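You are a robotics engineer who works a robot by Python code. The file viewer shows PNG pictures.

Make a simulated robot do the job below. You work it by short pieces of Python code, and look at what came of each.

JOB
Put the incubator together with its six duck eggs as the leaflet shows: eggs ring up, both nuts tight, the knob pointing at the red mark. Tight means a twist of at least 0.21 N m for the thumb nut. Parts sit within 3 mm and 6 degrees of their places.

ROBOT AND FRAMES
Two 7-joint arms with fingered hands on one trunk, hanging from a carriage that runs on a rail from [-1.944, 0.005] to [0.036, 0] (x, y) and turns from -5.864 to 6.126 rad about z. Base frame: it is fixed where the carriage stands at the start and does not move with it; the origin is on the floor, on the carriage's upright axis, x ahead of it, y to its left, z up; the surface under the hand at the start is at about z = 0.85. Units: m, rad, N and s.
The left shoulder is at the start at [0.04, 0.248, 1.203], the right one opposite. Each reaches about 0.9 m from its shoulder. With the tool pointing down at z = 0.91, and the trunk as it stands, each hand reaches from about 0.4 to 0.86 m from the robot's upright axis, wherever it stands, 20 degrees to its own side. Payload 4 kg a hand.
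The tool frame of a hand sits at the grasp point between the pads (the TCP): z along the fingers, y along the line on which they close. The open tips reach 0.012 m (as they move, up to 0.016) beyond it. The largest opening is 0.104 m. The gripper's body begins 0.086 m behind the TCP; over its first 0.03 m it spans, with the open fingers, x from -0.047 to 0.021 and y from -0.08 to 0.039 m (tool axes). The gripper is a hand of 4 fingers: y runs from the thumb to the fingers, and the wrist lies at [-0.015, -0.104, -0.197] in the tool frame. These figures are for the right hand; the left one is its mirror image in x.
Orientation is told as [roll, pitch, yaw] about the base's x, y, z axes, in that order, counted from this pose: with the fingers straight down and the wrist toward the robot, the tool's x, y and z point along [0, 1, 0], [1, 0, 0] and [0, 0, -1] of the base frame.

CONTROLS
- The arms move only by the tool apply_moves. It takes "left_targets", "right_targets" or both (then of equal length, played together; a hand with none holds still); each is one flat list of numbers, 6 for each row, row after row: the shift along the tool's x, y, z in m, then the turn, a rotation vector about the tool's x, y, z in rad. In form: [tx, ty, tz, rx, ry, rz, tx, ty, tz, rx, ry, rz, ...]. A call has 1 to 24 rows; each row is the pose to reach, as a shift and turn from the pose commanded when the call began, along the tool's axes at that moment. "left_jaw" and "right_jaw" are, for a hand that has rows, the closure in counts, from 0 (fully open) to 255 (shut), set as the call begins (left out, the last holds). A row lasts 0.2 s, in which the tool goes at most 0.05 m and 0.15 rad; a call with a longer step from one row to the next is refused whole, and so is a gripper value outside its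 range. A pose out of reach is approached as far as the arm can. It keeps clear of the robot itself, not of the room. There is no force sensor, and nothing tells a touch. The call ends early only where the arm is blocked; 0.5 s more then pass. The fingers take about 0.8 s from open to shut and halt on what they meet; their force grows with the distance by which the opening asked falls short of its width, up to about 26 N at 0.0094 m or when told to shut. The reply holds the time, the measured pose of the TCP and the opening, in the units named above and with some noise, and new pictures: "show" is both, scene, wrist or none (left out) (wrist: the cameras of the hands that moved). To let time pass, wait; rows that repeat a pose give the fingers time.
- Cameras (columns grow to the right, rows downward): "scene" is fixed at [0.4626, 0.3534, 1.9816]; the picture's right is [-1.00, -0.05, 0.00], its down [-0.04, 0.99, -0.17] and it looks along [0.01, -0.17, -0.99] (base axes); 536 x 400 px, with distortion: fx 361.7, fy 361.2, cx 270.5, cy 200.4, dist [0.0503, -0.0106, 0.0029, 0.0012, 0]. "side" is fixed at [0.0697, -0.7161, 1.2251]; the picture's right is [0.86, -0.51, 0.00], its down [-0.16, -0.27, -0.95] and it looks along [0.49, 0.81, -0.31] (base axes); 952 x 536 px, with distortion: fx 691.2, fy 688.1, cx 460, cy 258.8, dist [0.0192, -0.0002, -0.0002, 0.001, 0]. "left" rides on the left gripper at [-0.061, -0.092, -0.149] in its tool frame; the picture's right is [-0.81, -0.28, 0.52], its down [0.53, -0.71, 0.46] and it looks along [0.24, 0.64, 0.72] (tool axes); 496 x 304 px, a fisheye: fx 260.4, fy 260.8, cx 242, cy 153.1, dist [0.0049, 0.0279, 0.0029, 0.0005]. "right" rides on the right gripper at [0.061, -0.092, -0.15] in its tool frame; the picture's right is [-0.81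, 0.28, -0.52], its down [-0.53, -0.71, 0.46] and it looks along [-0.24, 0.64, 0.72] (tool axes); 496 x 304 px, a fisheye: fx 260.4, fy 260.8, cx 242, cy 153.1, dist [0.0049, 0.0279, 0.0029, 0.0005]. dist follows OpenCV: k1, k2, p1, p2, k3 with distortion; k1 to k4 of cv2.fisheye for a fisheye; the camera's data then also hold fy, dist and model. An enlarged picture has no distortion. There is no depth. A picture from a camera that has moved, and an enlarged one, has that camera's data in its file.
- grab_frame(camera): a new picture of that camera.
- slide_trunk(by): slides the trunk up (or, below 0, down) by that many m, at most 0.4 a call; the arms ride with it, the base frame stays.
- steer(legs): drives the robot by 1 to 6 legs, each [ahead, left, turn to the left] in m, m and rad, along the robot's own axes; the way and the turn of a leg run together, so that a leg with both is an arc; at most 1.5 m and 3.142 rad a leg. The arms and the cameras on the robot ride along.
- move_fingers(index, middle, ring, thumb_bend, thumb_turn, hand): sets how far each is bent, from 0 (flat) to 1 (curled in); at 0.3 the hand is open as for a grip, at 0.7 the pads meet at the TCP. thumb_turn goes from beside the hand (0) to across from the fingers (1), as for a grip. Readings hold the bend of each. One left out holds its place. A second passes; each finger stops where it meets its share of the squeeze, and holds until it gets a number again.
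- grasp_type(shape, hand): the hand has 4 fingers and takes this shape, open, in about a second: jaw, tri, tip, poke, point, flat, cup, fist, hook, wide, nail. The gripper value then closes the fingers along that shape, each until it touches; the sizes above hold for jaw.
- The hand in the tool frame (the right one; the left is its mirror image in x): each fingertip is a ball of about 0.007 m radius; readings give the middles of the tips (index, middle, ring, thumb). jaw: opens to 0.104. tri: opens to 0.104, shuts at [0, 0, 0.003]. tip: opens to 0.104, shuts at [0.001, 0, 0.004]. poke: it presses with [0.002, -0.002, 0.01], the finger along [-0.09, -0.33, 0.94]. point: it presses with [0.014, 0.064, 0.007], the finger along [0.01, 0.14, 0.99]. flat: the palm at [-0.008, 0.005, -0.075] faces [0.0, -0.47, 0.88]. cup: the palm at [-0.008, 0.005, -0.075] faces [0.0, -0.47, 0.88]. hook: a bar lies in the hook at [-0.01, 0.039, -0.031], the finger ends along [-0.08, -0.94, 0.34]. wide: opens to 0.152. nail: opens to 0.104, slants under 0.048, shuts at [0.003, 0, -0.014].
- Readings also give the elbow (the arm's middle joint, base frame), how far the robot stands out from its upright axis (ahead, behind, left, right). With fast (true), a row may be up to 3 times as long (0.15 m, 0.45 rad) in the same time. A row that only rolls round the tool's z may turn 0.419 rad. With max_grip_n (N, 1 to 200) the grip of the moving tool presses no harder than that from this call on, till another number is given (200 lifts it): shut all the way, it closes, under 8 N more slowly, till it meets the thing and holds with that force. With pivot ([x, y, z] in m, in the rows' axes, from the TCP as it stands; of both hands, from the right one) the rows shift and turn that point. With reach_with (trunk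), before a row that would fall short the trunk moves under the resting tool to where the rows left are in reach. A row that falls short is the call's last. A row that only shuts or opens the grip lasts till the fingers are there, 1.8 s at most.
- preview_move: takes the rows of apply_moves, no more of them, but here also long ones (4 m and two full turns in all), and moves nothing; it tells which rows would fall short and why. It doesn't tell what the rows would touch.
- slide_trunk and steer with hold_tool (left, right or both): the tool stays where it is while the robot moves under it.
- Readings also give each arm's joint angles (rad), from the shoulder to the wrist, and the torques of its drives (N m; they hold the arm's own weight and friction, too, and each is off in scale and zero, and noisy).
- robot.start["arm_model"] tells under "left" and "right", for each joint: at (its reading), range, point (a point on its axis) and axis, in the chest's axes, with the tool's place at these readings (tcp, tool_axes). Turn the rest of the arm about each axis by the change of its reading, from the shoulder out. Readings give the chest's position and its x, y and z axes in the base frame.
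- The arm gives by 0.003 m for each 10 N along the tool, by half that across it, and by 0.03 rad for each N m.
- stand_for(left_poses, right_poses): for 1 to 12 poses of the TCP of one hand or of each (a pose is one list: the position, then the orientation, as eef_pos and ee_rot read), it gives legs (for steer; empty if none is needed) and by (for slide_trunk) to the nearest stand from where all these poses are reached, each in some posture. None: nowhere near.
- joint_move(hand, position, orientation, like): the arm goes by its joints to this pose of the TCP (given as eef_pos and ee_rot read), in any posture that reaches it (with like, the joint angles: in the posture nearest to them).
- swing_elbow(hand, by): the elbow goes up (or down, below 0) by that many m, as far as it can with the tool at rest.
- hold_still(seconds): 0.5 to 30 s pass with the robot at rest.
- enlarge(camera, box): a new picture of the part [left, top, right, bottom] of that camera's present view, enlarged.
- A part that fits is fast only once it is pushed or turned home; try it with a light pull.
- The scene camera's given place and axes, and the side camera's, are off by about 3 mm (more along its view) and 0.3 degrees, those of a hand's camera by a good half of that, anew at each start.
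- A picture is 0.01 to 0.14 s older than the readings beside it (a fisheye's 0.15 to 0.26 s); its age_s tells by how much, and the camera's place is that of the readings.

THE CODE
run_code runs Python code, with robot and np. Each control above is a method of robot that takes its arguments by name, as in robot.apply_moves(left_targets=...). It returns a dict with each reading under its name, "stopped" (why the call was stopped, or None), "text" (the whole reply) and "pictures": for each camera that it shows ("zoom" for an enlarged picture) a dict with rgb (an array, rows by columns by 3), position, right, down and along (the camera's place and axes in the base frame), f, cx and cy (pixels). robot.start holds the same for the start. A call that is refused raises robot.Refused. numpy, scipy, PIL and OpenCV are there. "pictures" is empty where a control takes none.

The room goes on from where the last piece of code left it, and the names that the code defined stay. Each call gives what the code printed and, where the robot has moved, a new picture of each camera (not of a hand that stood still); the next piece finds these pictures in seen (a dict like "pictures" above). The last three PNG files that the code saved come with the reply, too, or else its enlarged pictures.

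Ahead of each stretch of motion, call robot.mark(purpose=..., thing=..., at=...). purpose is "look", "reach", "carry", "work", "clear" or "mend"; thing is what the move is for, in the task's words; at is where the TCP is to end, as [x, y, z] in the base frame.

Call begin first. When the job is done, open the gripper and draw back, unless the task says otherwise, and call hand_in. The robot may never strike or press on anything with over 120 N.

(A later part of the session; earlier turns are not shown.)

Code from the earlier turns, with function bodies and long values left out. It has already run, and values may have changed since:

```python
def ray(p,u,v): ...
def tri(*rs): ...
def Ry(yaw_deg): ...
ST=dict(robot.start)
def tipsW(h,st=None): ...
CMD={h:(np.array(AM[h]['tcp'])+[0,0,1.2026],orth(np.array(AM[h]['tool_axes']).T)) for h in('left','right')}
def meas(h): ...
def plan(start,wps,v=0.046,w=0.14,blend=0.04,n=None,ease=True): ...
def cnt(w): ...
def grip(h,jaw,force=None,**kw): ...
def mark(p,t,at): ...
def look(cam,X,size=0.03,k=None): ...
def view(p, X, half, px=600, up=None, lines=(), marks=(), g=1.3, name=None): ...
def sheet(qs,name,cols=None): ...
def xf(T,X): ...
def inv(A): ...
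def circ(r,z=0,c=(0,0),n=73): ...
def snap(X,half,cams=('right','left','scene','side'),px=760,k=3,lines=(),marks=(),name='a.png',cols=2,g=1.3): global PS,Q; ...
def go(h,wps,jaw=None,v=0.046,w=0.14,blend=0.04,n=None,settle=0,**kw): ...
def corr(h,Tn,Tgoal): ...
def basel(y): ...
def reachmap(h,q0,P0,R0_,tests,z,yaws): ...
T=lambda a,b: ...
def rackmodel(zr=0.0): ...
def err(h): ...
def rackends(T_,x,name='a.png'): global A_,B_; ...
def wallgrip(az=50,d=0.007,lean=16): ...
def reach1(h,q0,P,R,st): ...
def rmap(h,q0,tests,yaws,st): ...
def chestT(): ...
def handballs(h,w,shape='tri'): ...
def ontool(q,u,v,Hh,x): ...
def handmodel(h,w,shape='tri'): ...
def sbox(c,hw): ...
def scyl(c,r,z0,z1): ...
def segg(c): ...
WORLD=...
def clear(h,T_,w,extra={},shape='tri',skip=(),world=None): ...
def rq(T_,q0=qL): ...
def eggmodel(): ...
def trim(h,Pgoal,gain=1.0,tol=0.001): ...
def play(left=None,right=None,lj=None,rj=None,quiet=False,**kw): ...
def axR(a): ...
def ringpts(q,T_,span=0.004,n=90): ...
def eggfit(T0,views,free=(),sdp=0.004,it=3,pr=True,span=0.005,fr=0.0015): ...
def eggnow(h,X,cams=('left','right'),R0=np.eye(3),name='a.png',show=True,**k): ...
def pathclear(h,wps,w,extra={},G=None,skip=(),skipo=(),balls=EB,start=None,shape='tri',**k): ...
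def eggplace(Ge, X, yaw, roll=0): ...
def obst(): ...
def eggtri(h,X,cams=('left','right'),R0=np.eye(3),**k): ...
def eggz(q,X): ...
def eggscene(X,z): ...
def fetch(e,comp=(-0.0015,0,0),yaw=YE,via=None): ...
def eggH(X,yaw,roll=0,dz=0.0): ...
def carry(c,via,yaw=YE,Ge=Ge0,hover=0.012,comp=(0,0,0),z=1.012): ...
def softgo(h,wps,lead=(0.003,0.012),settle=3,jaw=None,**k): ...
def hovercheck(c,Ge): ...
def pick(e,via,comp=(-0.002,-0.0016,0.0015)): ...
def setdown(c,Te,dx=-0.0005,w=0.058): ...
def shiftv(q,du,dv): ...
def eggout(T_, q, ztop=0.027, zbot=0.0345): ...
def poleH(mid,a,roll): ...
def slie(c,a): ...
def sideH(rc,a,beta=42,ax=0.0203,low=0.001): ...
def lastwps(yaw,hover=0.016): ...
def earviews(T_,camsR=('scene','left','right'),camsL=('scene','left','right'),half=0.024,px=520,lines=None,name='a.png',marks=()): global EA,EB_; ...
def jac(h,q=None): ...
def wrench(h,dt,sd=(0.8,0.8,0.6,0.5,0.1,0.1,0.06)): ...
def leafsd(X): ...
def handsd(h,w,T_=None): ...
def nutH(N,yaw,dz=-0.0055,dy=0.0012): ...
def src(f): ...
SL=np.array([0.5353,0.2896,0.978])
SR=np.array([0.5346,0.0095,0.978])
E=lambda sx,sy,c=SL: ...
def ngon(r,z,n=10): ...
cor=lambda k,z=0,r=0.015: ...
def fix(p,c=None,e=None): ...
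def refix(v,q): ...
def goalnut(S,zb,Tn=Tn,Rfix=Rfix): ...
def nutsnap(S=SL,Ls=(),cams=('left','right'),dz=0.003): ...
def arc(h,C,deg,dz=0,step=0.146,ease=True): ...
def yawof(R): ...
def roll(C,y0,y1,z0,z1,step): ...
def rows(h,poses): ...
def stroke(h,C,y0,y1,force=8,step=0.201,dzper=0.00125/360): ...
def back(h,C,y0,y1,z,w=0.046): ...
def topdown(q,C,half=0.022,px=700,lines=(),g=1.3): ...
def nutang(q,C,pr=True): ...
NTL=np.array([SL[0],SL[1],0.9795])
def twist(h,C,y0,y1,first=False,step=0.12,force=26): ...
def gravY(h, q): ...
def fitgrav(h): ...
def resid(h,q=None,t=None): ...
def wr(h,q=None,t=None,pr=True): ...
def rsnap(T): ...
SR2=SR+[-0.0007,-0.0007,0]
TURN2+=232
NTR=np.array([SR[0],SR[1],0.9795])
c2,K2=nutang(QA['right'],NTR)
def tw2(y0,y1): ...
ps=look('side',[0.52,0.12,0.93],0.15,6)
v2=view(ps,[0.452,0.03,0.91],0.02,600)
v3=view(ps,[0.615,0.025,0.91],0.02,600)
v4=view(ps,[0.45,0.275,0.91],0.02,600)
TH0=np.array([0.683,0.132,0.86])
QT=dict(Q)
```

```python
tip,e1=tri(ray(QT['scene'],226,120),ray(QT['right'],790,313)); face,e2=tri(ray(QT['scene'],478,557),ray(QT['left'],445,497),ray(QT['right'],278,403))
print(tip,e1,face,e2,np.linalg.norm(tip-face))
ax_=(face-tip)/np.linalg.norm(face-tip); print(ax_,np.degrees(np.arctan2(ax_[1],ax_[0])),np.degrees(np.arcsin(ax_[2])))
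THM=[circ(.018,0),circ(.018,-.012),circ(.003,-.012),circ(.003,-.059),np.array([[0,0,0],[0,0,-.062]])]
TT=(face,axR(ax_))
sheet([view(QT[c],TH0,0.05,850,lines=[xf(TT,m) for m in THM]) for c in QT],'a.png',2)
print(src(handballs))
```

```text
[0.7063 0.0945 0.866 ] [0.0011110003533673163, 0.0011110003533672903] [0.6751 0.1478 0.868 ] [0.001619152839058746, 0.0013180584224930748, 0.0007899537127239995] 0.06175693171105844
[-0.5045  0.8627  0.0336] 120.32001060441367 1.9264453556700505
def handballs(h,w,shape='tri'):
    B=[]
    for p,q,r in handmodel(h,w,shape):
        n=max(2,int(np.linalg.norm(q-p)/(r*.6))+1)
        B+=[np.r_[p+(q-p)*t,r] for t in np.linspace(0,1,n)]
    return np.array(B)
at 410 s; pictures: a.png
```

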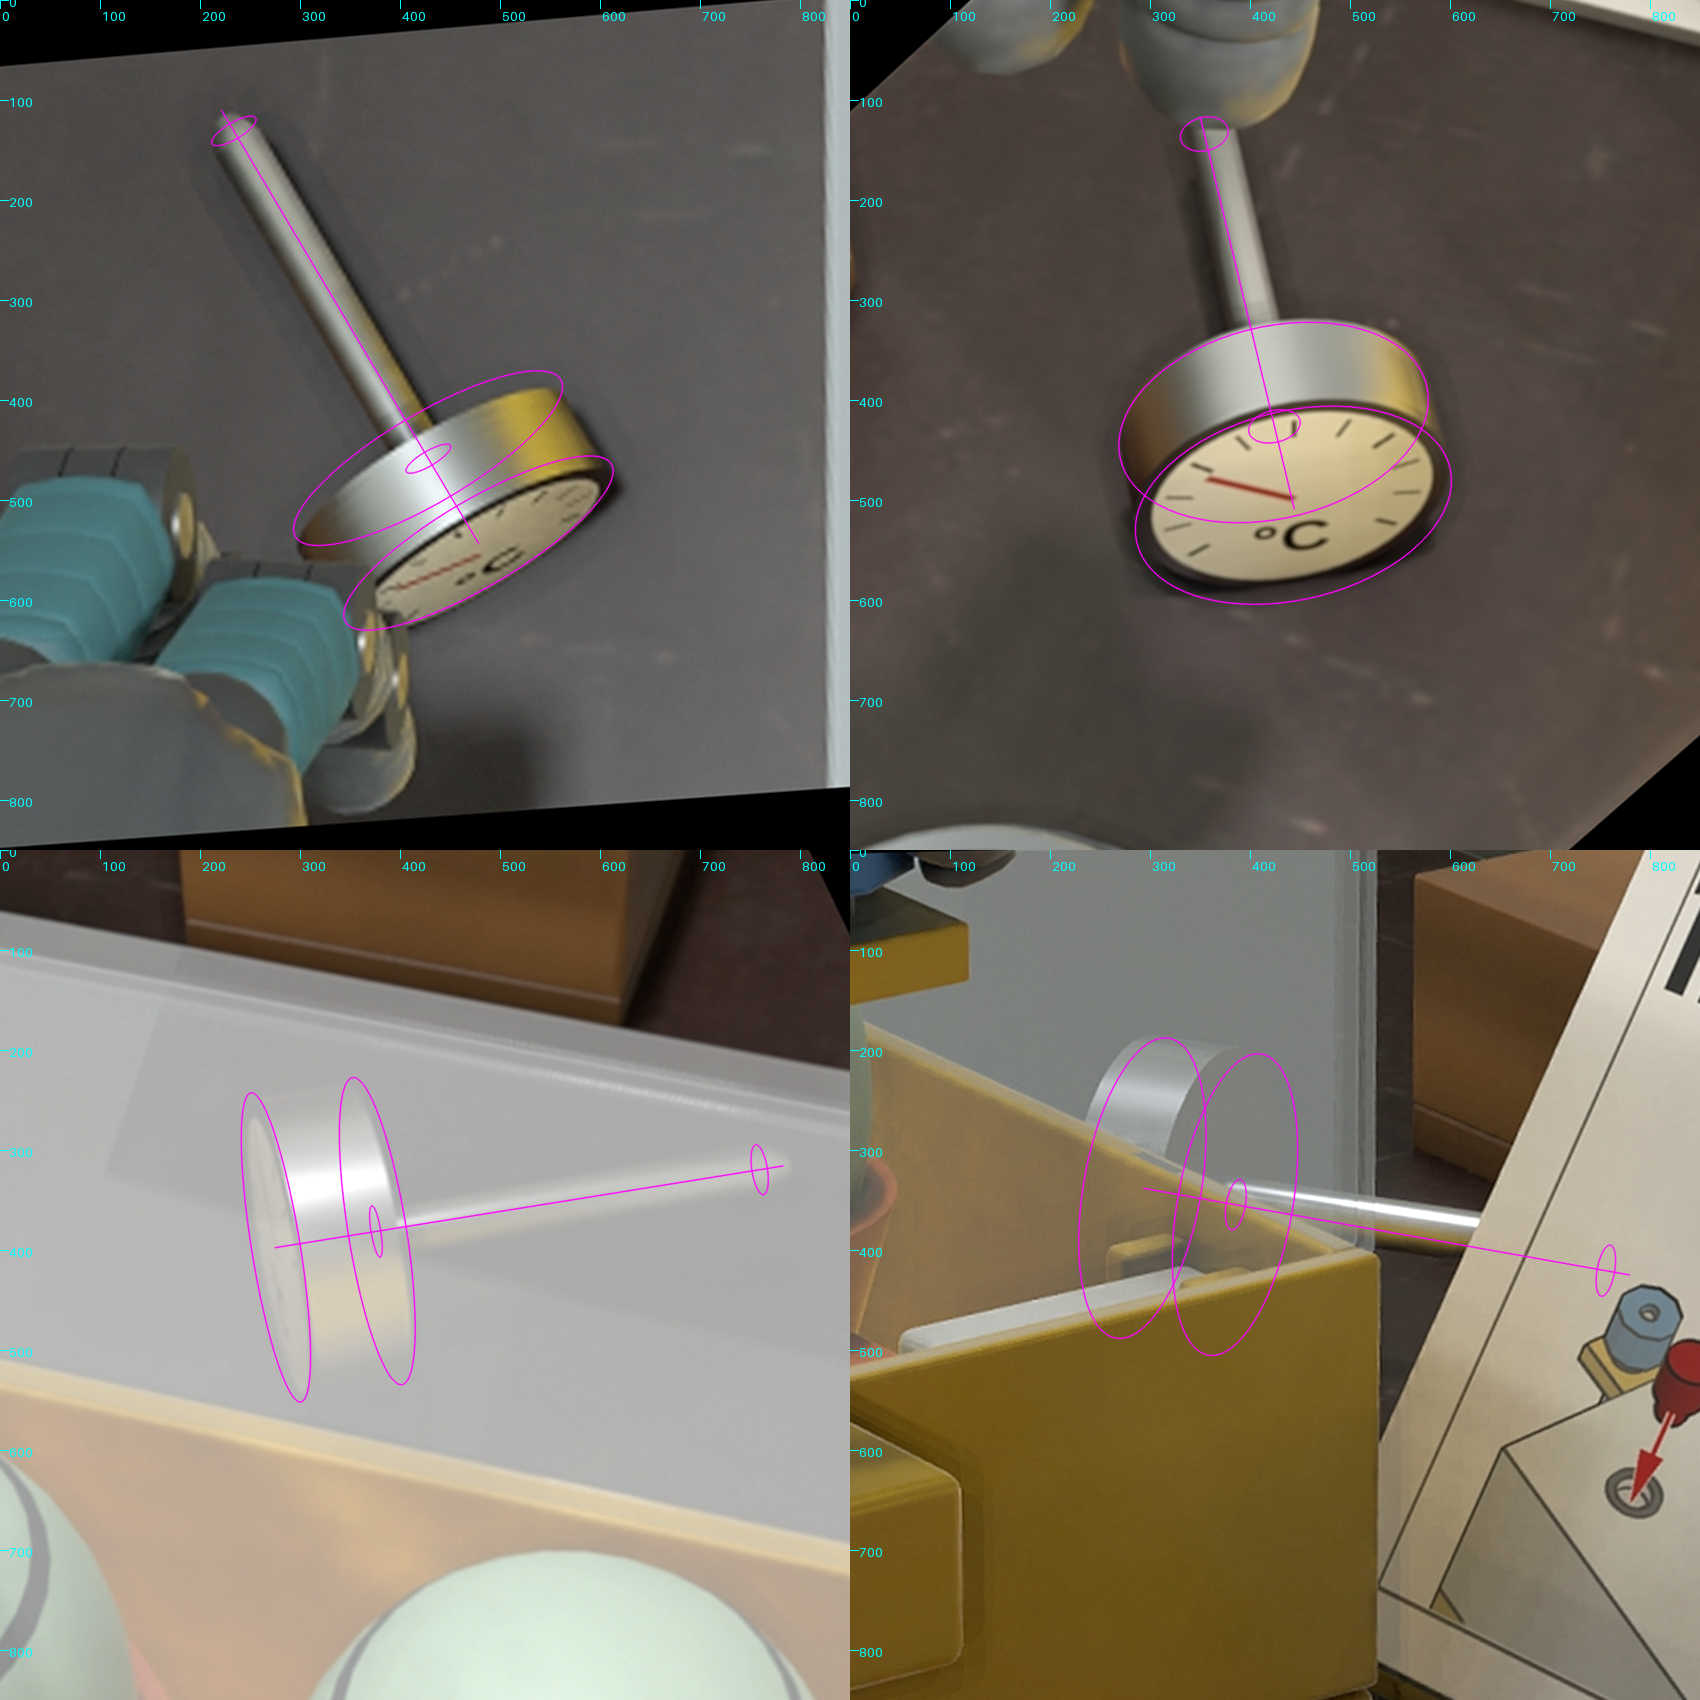

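```python
WORLD['studR']=scyl(SR,0.015,0.9,0.9797)
P,R=CMD['right']
pr_=[(P,R),(P+[0,0,0.004],R)]; pr_+=plan(pr_[-1],[(P+[0,0,0.04],Ry(8)),(np.array([0.53,-0.08,1.03]),Ry(30))],blend=0.025)
Hl=(np.array([SL[0],SL[1],0.9778]),Ry(-67))
pl=plan(CMD['left'],[(np.array([0.64,0.255,1.025]),Ry(-84)),(Hl[0]+[0,0,0.045],Ry(-69)),(Hl[0]+[0,0,0.015],Hl[1]),Hl],blend=0.025); pl+=[pl[-1]]
print(len(pl),len(pr_),min(clear('left',T_,0.046) for T_ in pl),min(clear('right',T_,0.046,skip=('studR',)) for T_ in pr_))
mark('reach','thumb nut',Hl[0])
play(left=pl,right=pr_,lj=cnt(0.046),rj=cnt(0.046))
QC=dict(nutsnap(SL,(),cams=('left','side'))); a6,I6=nutang(QC['left'],NTL); a6s,_=nutang(QC['side'],NTL)
```

```text
7 7 (3.2, 'lid') (3.8, 'lid')
left t 411.5 P [0.5358 0.2865 0.9773] rpy [ -0.1  -0.1 -67.2] err mm [ 0.5 -3.1 -0.5] deg [-0.13  0.01 -0.21] w 0.046 q [1.847, 1.25, -1.981, 1.829, 2.077, -0.908, -0.812]
   tips [[-0.0082, 0.03, 0.0041], [0.0076, 0.0301, 0.0037], [0.025, -0.0071, -0.0546], [0.0002, -0.0312, 0.0025]] bend [0.52, 0.53, 0.95, 0.52, 1.0] tq [11.83, -3.24, 8.66, -0.28, 0.25, 0.4, 0.06]
right t 411.5 P [ 0.5288 -0.0804  1.0316] rpy [ 0.   0.  29.7] err mm [-1.2 -0.4  1.6] deg [ 0.    0.   -0.26] w 0.0474 q [1.981, 0.798, -1.955, 2.107, 1.251, -0.913, 0.948]
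   tips [[0.0088, 0.0299, 0.0037], [-0.0088, 0.0301, 0.0044], [-0.0251, -0.0069, -0.0563], [0.0006, -0.0311, 0.0022]] bend [0.52, 0.52, 0.95, 0.51, 1.0] tq [15.01, -1.71, 4.63, -2.58, -0.15, 0.67, 0.32]
nut centre off mm [ 0.2 -0.3] corner az 28.5 scale 0.993
nut centre off mm [-0.1  0.3] corner az 28.5 scale 1.008
at 411 s; pictures: scene, right, left, side, a.png
```

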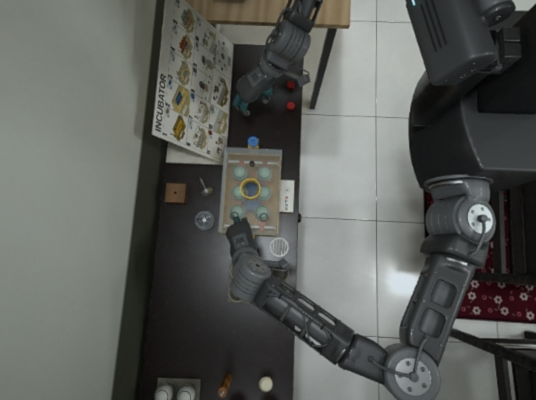

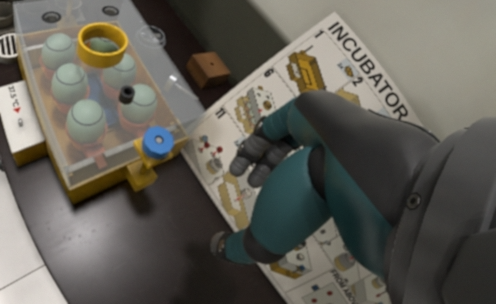

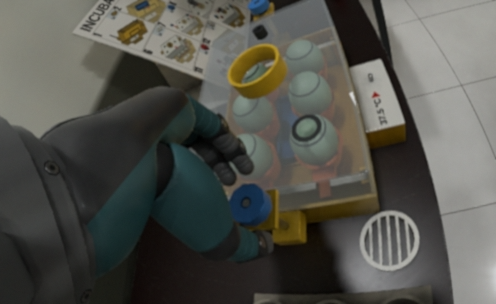

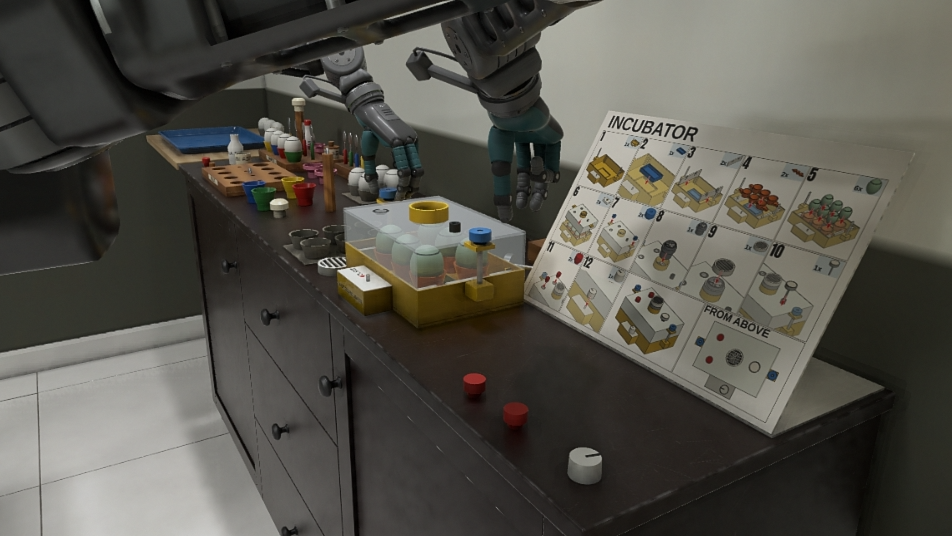

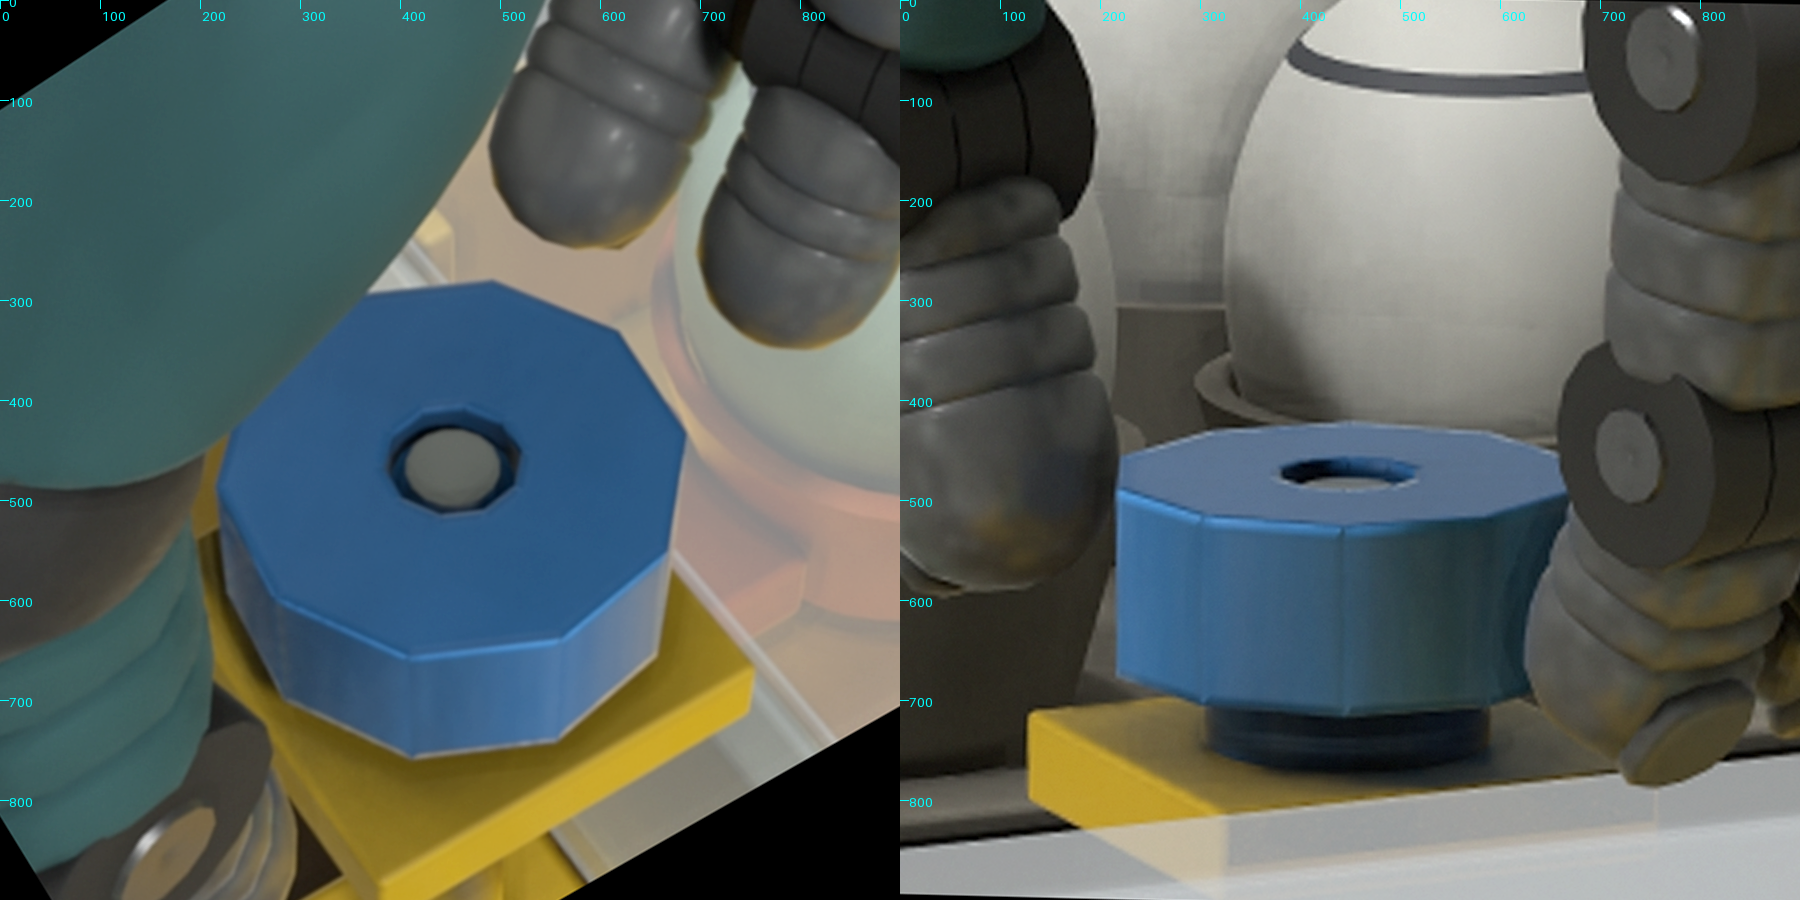

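```python
C2=SL+[0,0.0015,0]
mark('work','thumb nut',[SL[0],SL[1],0.9778])
p=[(np.array([C2[0],C2[1],0.9778]),Ry(-67))]*3+roll(C2,-67,-82,0.9778,0.9778,0.07); p+=[p[-1]]*2
play(left=p,lj=255,max_grip_n=26); wr('left')
QC=dict(nutsnap(SL,(),cams=('left','side'))); a7,I7=nutang(QC['left'],NTL); a7s,_=nutang(QC['side'],NTL)
```

```text
left t 413.5 P [0.5374 0.291  0.9763] rpy [  0.2  -0.2 -81.6] err mm [ 2.1 -0.1 -1.5] deg [-0.2  -0.2   0.35] w 0.0195 q [1.78, 1.189, -1.918, 1.716, 2.213, -1.058, -1.122]
   tips [[-0.0087, 0.0195, 0.004], [0.0108, 0.0158, 0.0021], [0.0246, -0.0076, -0.0628], [-0.004, -0.0164, 0.0035]] bend [0.61, 0.63, 1.0, 0.62, 1.0] tq [12.37, -3.49, 8.74, 0.13, 0.92, -0.24, -0.04]
res [-0.92 -0.86  0.3   1.03  0.38 -0.64 -0.02] F [ 2.7  0.8 -1. ] M [-0.02 -0.03  0.2 ] +- [0.57 0.56 0.73 0.08]
nut centre off mm [ 1.5 -2.1] corner az 28.3 scale 1.001
nut centre off mm [-0.5 -0.5] corner az 28.4 scale 1.009
at 414 s; pictures: scene, left, side, a.png
```

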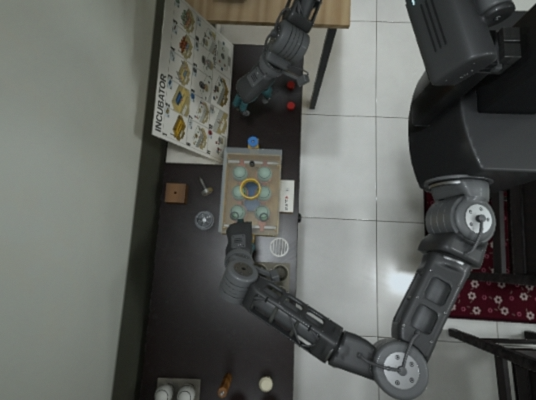

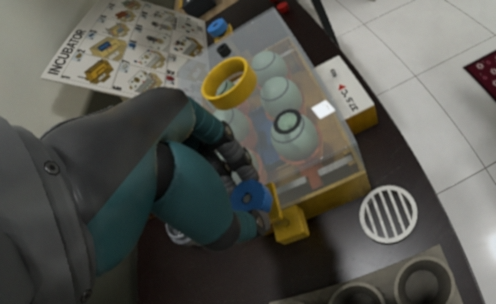

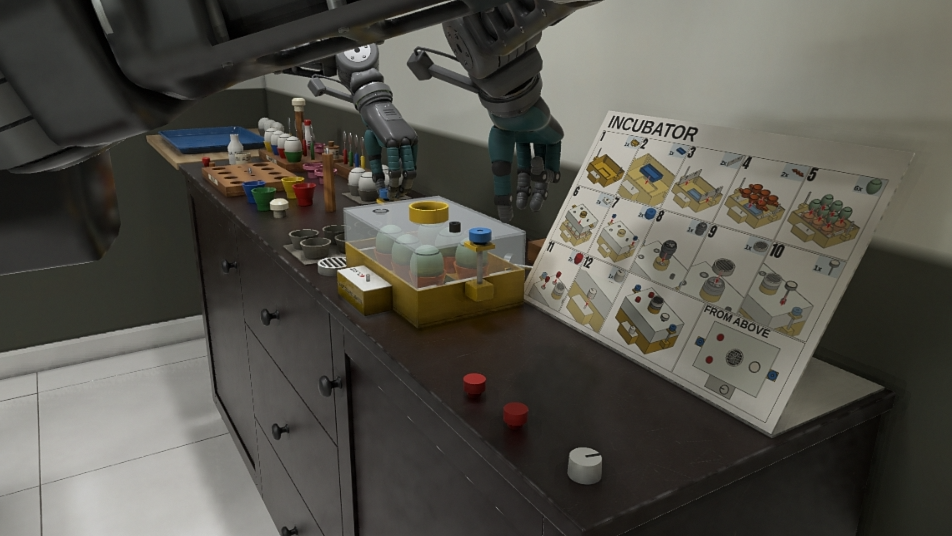

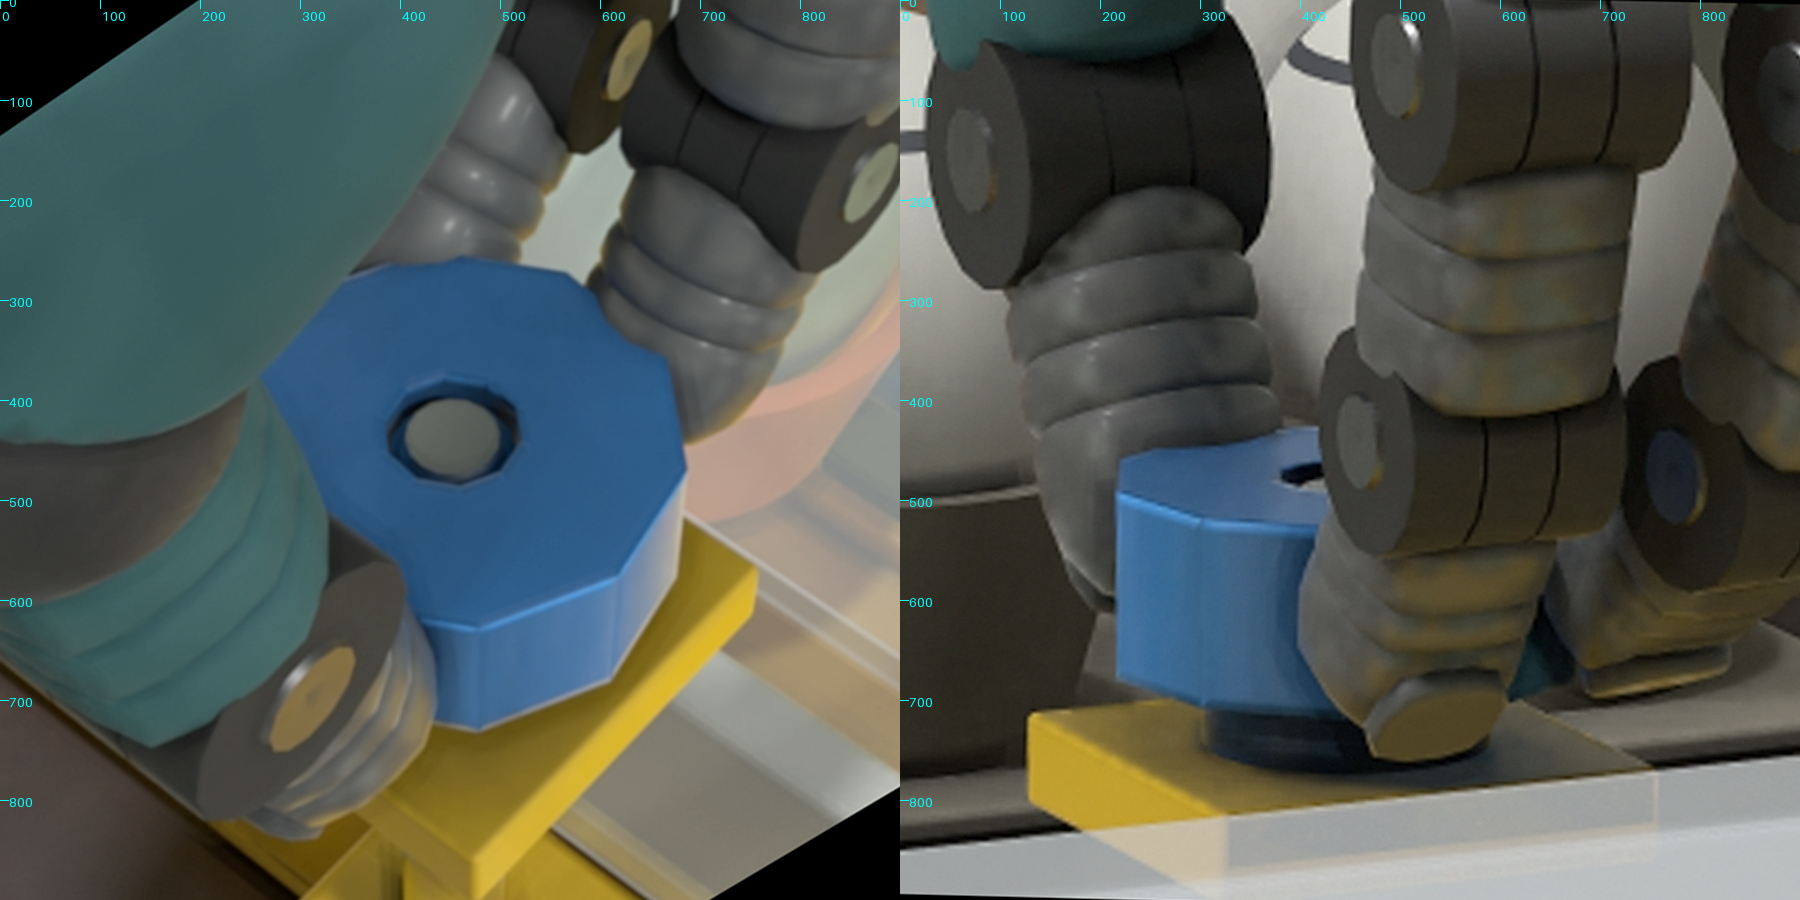

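```python
p=roll(C2,-82,-91,0.9778,0.9778,0.06); p+=[p[-1]]*2
play(left=p); wr('left')
QC=dict(nutsnap(SL,(),cams=('left','side'))); a7,I7=nutang(QC['left'],NTL); a7s,_=nutang(QC['side'],NTL)
```

```text
left t 414.7 P [0.5369 0.2908 0.9761] rpy [  0.2  -0.1 -90.5] err mm [ 1.6 -0.3 -1.7] deg [-0.12 -0.23  0.47] w 0.0202 q [1.759, 1.141, -1.906, 1.653, 2.262, -1.147, -1.281]
   tips [[-0.0079, 0.0195, 0.004], [0.0108, 0.0158, 0.0021], [0.0254, -0.0041, -0.0659], [-0.0048, -0.0168, 0.0019]] bend [0.61, 0.64, 1.0, 0.62, 0.99] tq [13.11, -2.23, 8.58, 0.13, 0.53, 0.01, -0.26]
res [-0.76  0.15  0.28  1.11 -0.06 -0.31 -0.24] F [0.8 0.3 0.2] M [-0.03  0.05  0.32] +- [0.56 0.55 0.71 0.08]
nut centre off mm [-0.8 -1.6] corner az 28.2 scale 0.998
nut centre off mm [-0.8 -0.6] corner az 28.8 scale 0.988
at 415 s; pictures: scene, left, side, a.png
```

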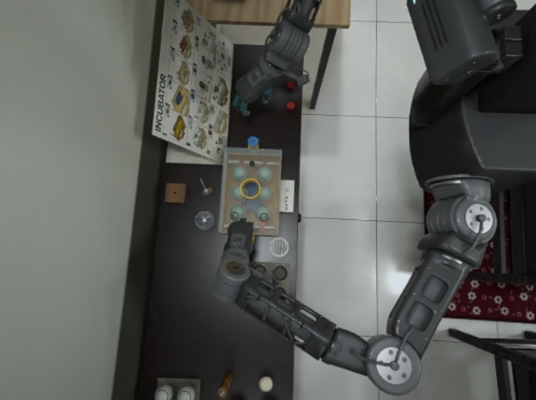

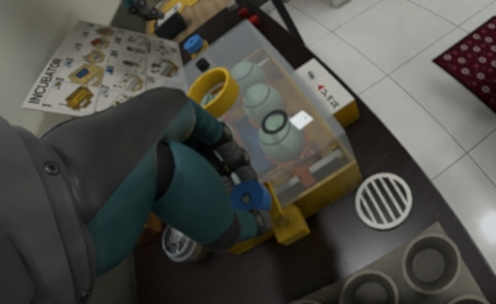

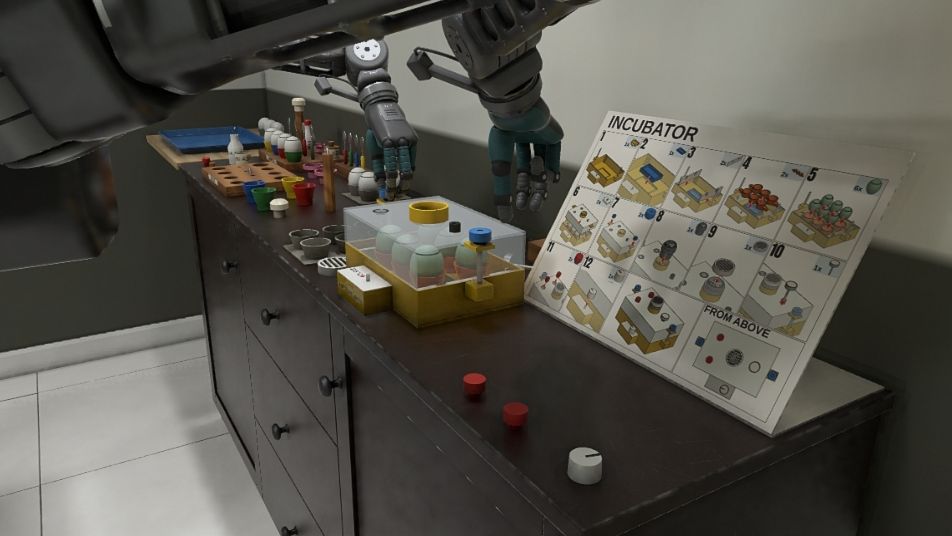

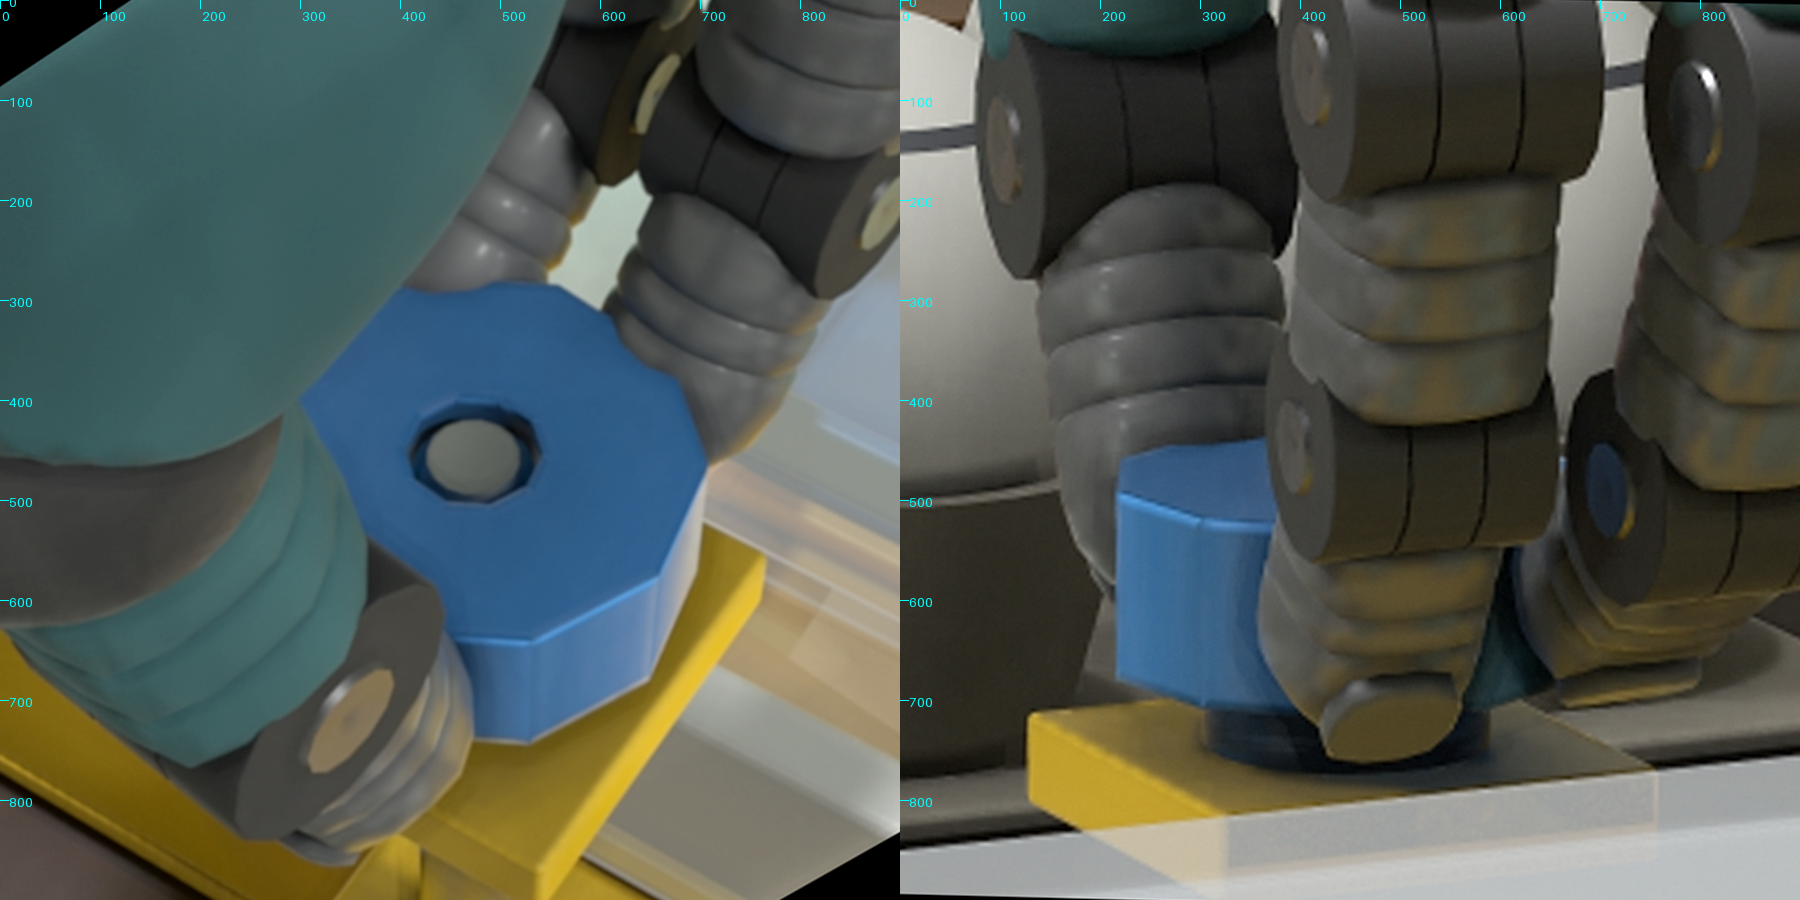

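```python
FAN=np.array([0.6746,0.2363,0.8892])   # flange top centre
FANM=[circ(.0235,.0099),circ(.029,0),circ(.029,-.012),circ(.0255,-.0392)]
WORLD['thermo']=lambda X:np.minimum(scyl([0,0],.018,-.012,0)(xf(inv(TT),X)),scyl([0,0],.003,-.062,0)(xf(inv(TT),X)))
TT=(np.array([0.6752,0.1492,0.8675]),axR([np.cos(np.radians(120.3)),np.sin(np.radians(120.3)),0]))
Hf=(FAN+[0,0,-0.0052+0.0036]+0.0008*Ry(-90)[:,1],Ry(-90))
P,R=CMD['left']
pl=[(P,R),(P+[0,0,0.004],R)]; pl+=plan(pl[-1],[(P+[0,0,0.04],Ry(-90)),(np.array([0.64,0.255,1.03]),Ry(-90)),(np.array([0.677,0.238,0.98]),Ry(-90)),(Hf[0]+[0,0,0.045],Hf[1]),(Hf[0]+[0,0,0.022],Hf[1])],blend=0.025); pl+=[pl[-1]]*2
print(len(pl),[clear('left',T_,0.072,skip=('studL',)) for T_ in pl],clear('left',Hf,0.072,skip=('fan',)))
mark('reach','fan',Hf[0])
play(left=pl,lj=cnt(0.072))
tw=tipsW('left'); print(np.round((meas('left')[0]-Hf[0])*1000,1))
snap(FAN,0.055,cams=('left','scene','right','side'),k=4,lines=[m+FAN for m in FANM],marks=[tw[0],tw[1],tw[3]]);
```

```text
12 [(3.2, 'lid'), (7.2, 'lid'), (30.7, 'lid'), (47.2, 'lid'), (51.5, 'lid'), (48.6, 'lid'), (37.8, 'lid'), (37.6, 'lid'), (12.9, 'fan'), (-0.1, 'fan'), (-0.1, 'fan'), (-0.1, 'fan')] (25.5, 'table')
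left t 418.4 P [0.6738 0.2334 0.9106] rpy [  0.3  -0.1 -90.1] err mm [-0.8 -2.1  1. ] deg [-0.11 -0.29 -0.13] w 0.0735 q [1.543, 0.613, -1.859, 0.935, 2.407, -1.18, -1.491]
   tips [[-0.0088, 0.0438, 0.0043], [0.0081, 0.0428, 0.0042], [0.0251, -0.0067, -0.0552], [0.0001, -0.0458, 0.003]] bend [0.42, 0.42, 0.95, 0.42, 0.99] tq [18.97, -0.39, 6.61, -1.87, 0.57, 0.01, -0.04]
[-0.8 -2.1 23. ]
at 418 s; pictures: scene, left, side, a.png
```

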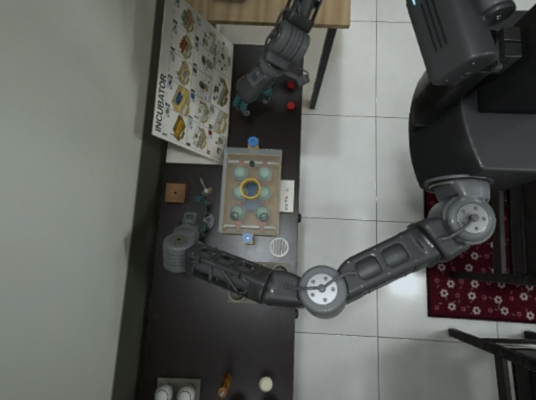

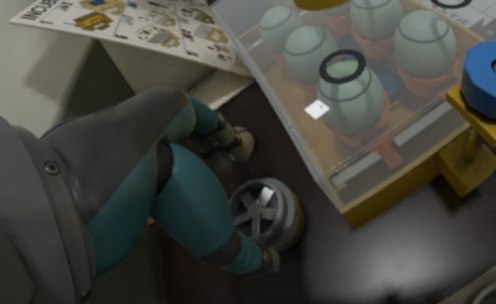

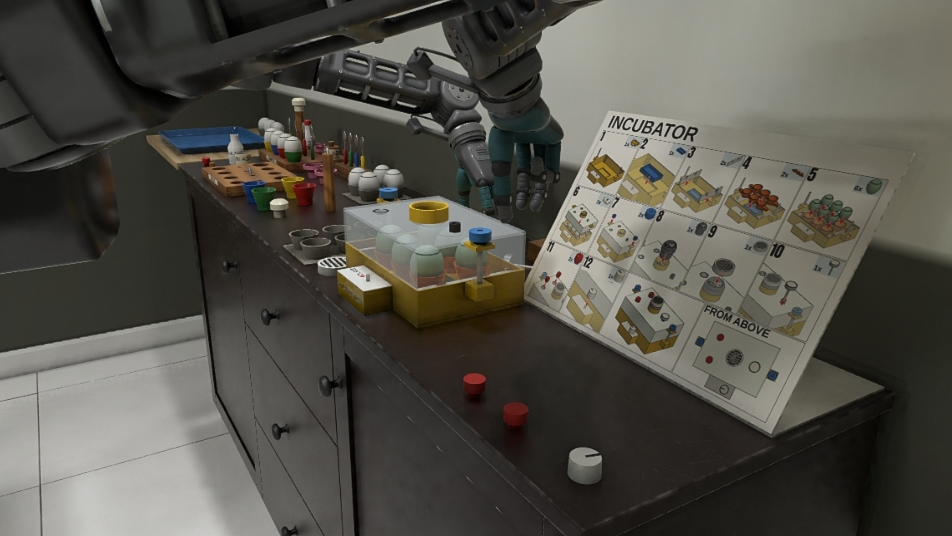

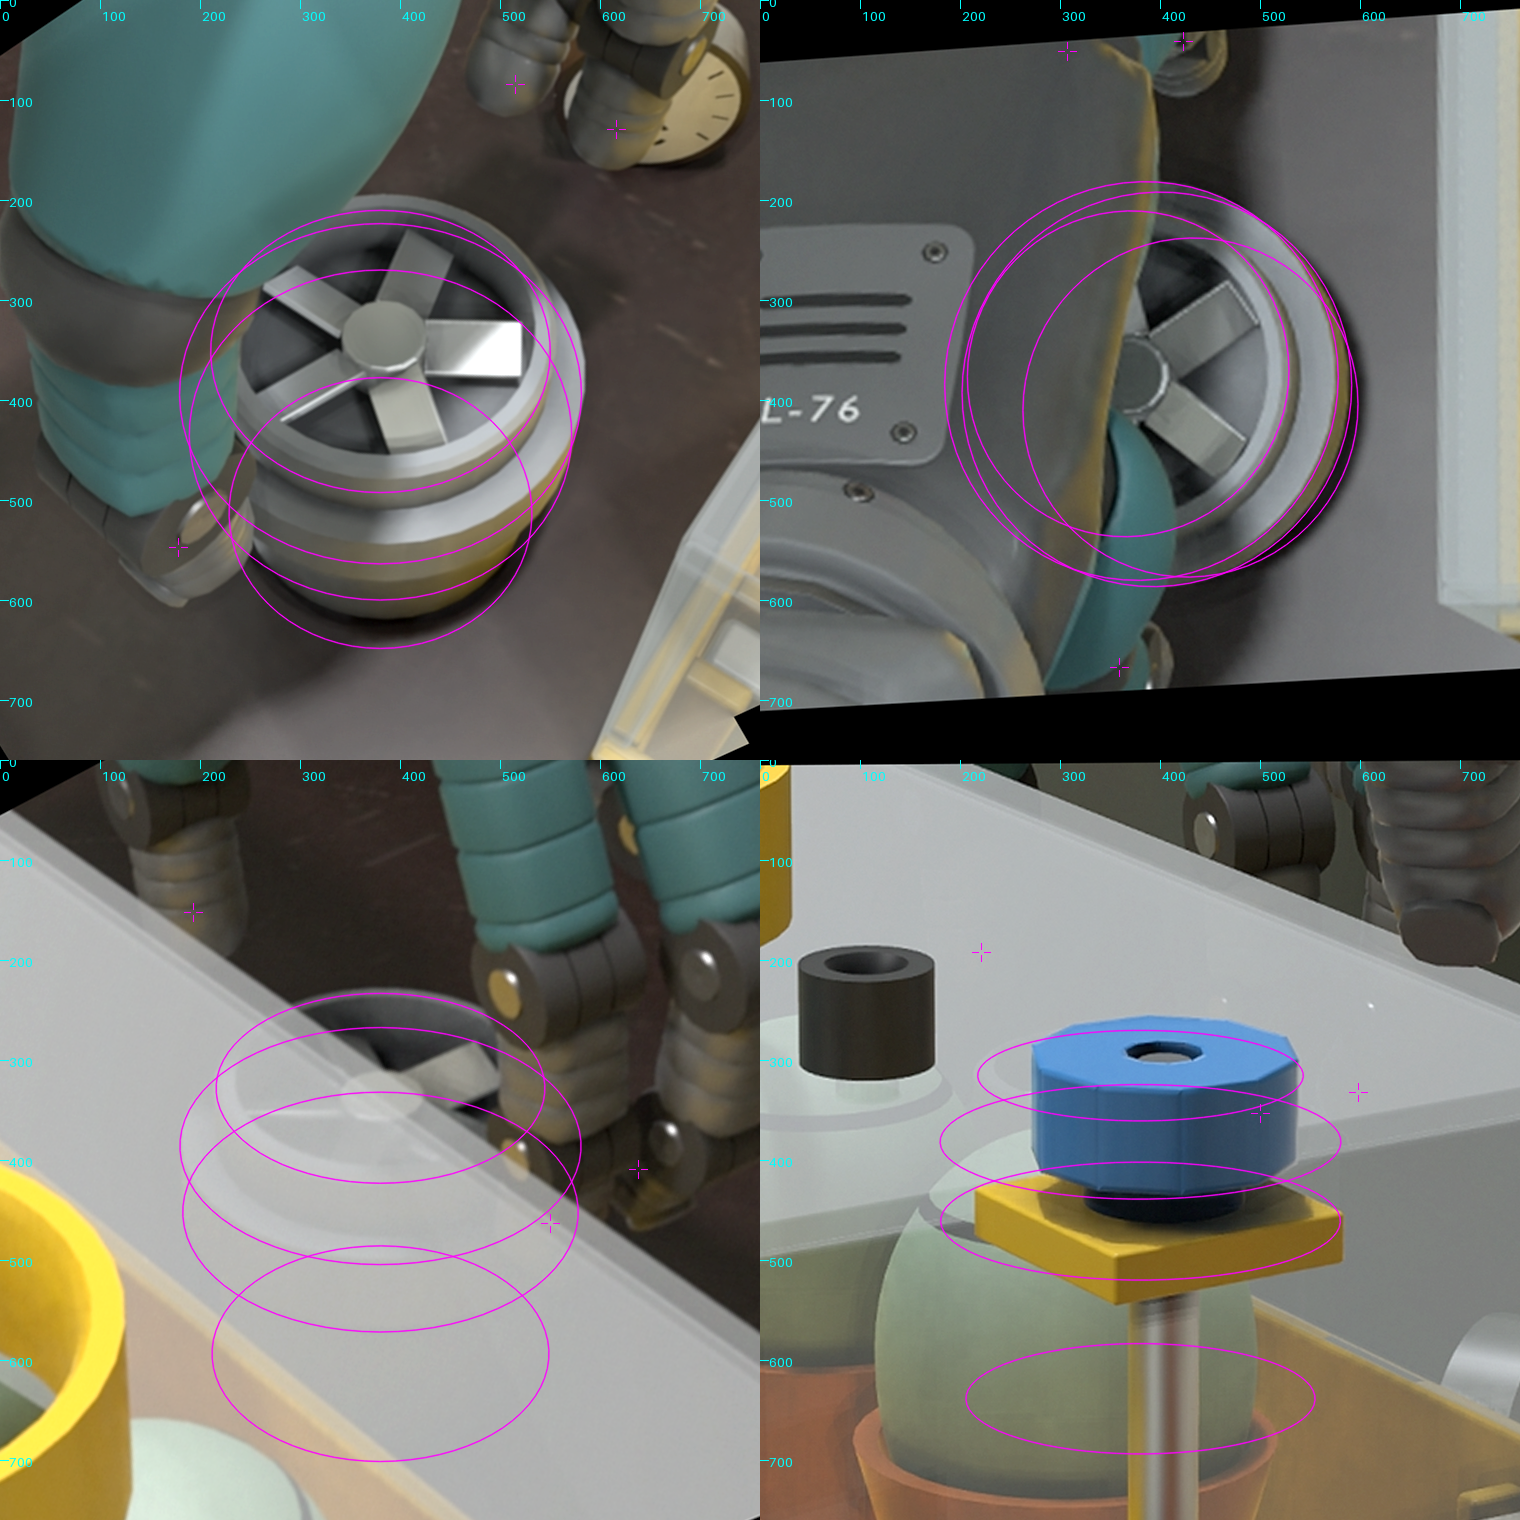

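```python
go('left',[(Hf[0]+[0.0006,0.0012,-0.0005],Hf[1])],v=0.014,settle=1)
d_=meas('left')[0]-Hf[0]; print(np.round(d_*1000,1))
if np.linalg.norm(d_[:2])<0.003 and abs(d_[2])<0.002:
    grip('left',255,20)
tw=tipsW('left'); print(tw)
snap(FAN,0.05,cams=('left','scene','right'),k=4,px=600,lines=[m+FAN for m in FANM],marks=[tw[0],tw[1],tw[3]],cols=3);
```

```text
left t 419.7 P [0.6754 0.2354 0.887 ] rpy [  0.2  -0.1 -90.1] err mm [ 0.2 -1.3 -0.1] deg [-0.06 -0.23 -0.13] w 0.0735 q [1.492, 0.593, -1.841, 0.89, 2.398, -1.173, -1.525]
   tips [[-0.0088, 0.0438, 0.0043], [0.0081, 0.0428, 0.0042], [0.0251, -0.0067, -0.0552], [0.0001, -0.0458, 0.003]] bend [0.42, 0.42, 0.95, 0.42, 0.99] tq [19.64, 0.71, 6.15, -1.47, 0.66, 0.14, 0.04]
[ 0.8 -0.1 -0.6]
left t 421.0 P [0.6754 0.2352 0.8872] rpy [  0.2  -0.1 -90.1] err mm [ 0.2 -1.5  0.1] deg [-0.11 -0.23 -0.13] w 0.0545 q [1.492, 0.593, -1.841, 0.89, 2.4, -1.173, -1.525]
   tips [[-0.0086, 0.0324, 0.0042], [0.0094, 0.035, 0.0052], [0.0251, -0.0067, -0.0552], [-0.0002, -0.0373, 0.0032]] bend [0.5, 0.49, 0.95, 0.48, 1.0] tq [19.45, -0.07, 5.72, -1.48, 0.61, 0.05, -0.03]
[[0.6667 0.2028 0.883 ]
 [0.6847 0.2002 0.8821]
 [0.7003 0.242  0.9425]
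 [0.6753 0.2725 0.8839]]
at 421 s; pictures: scene, left, side, a.png
```

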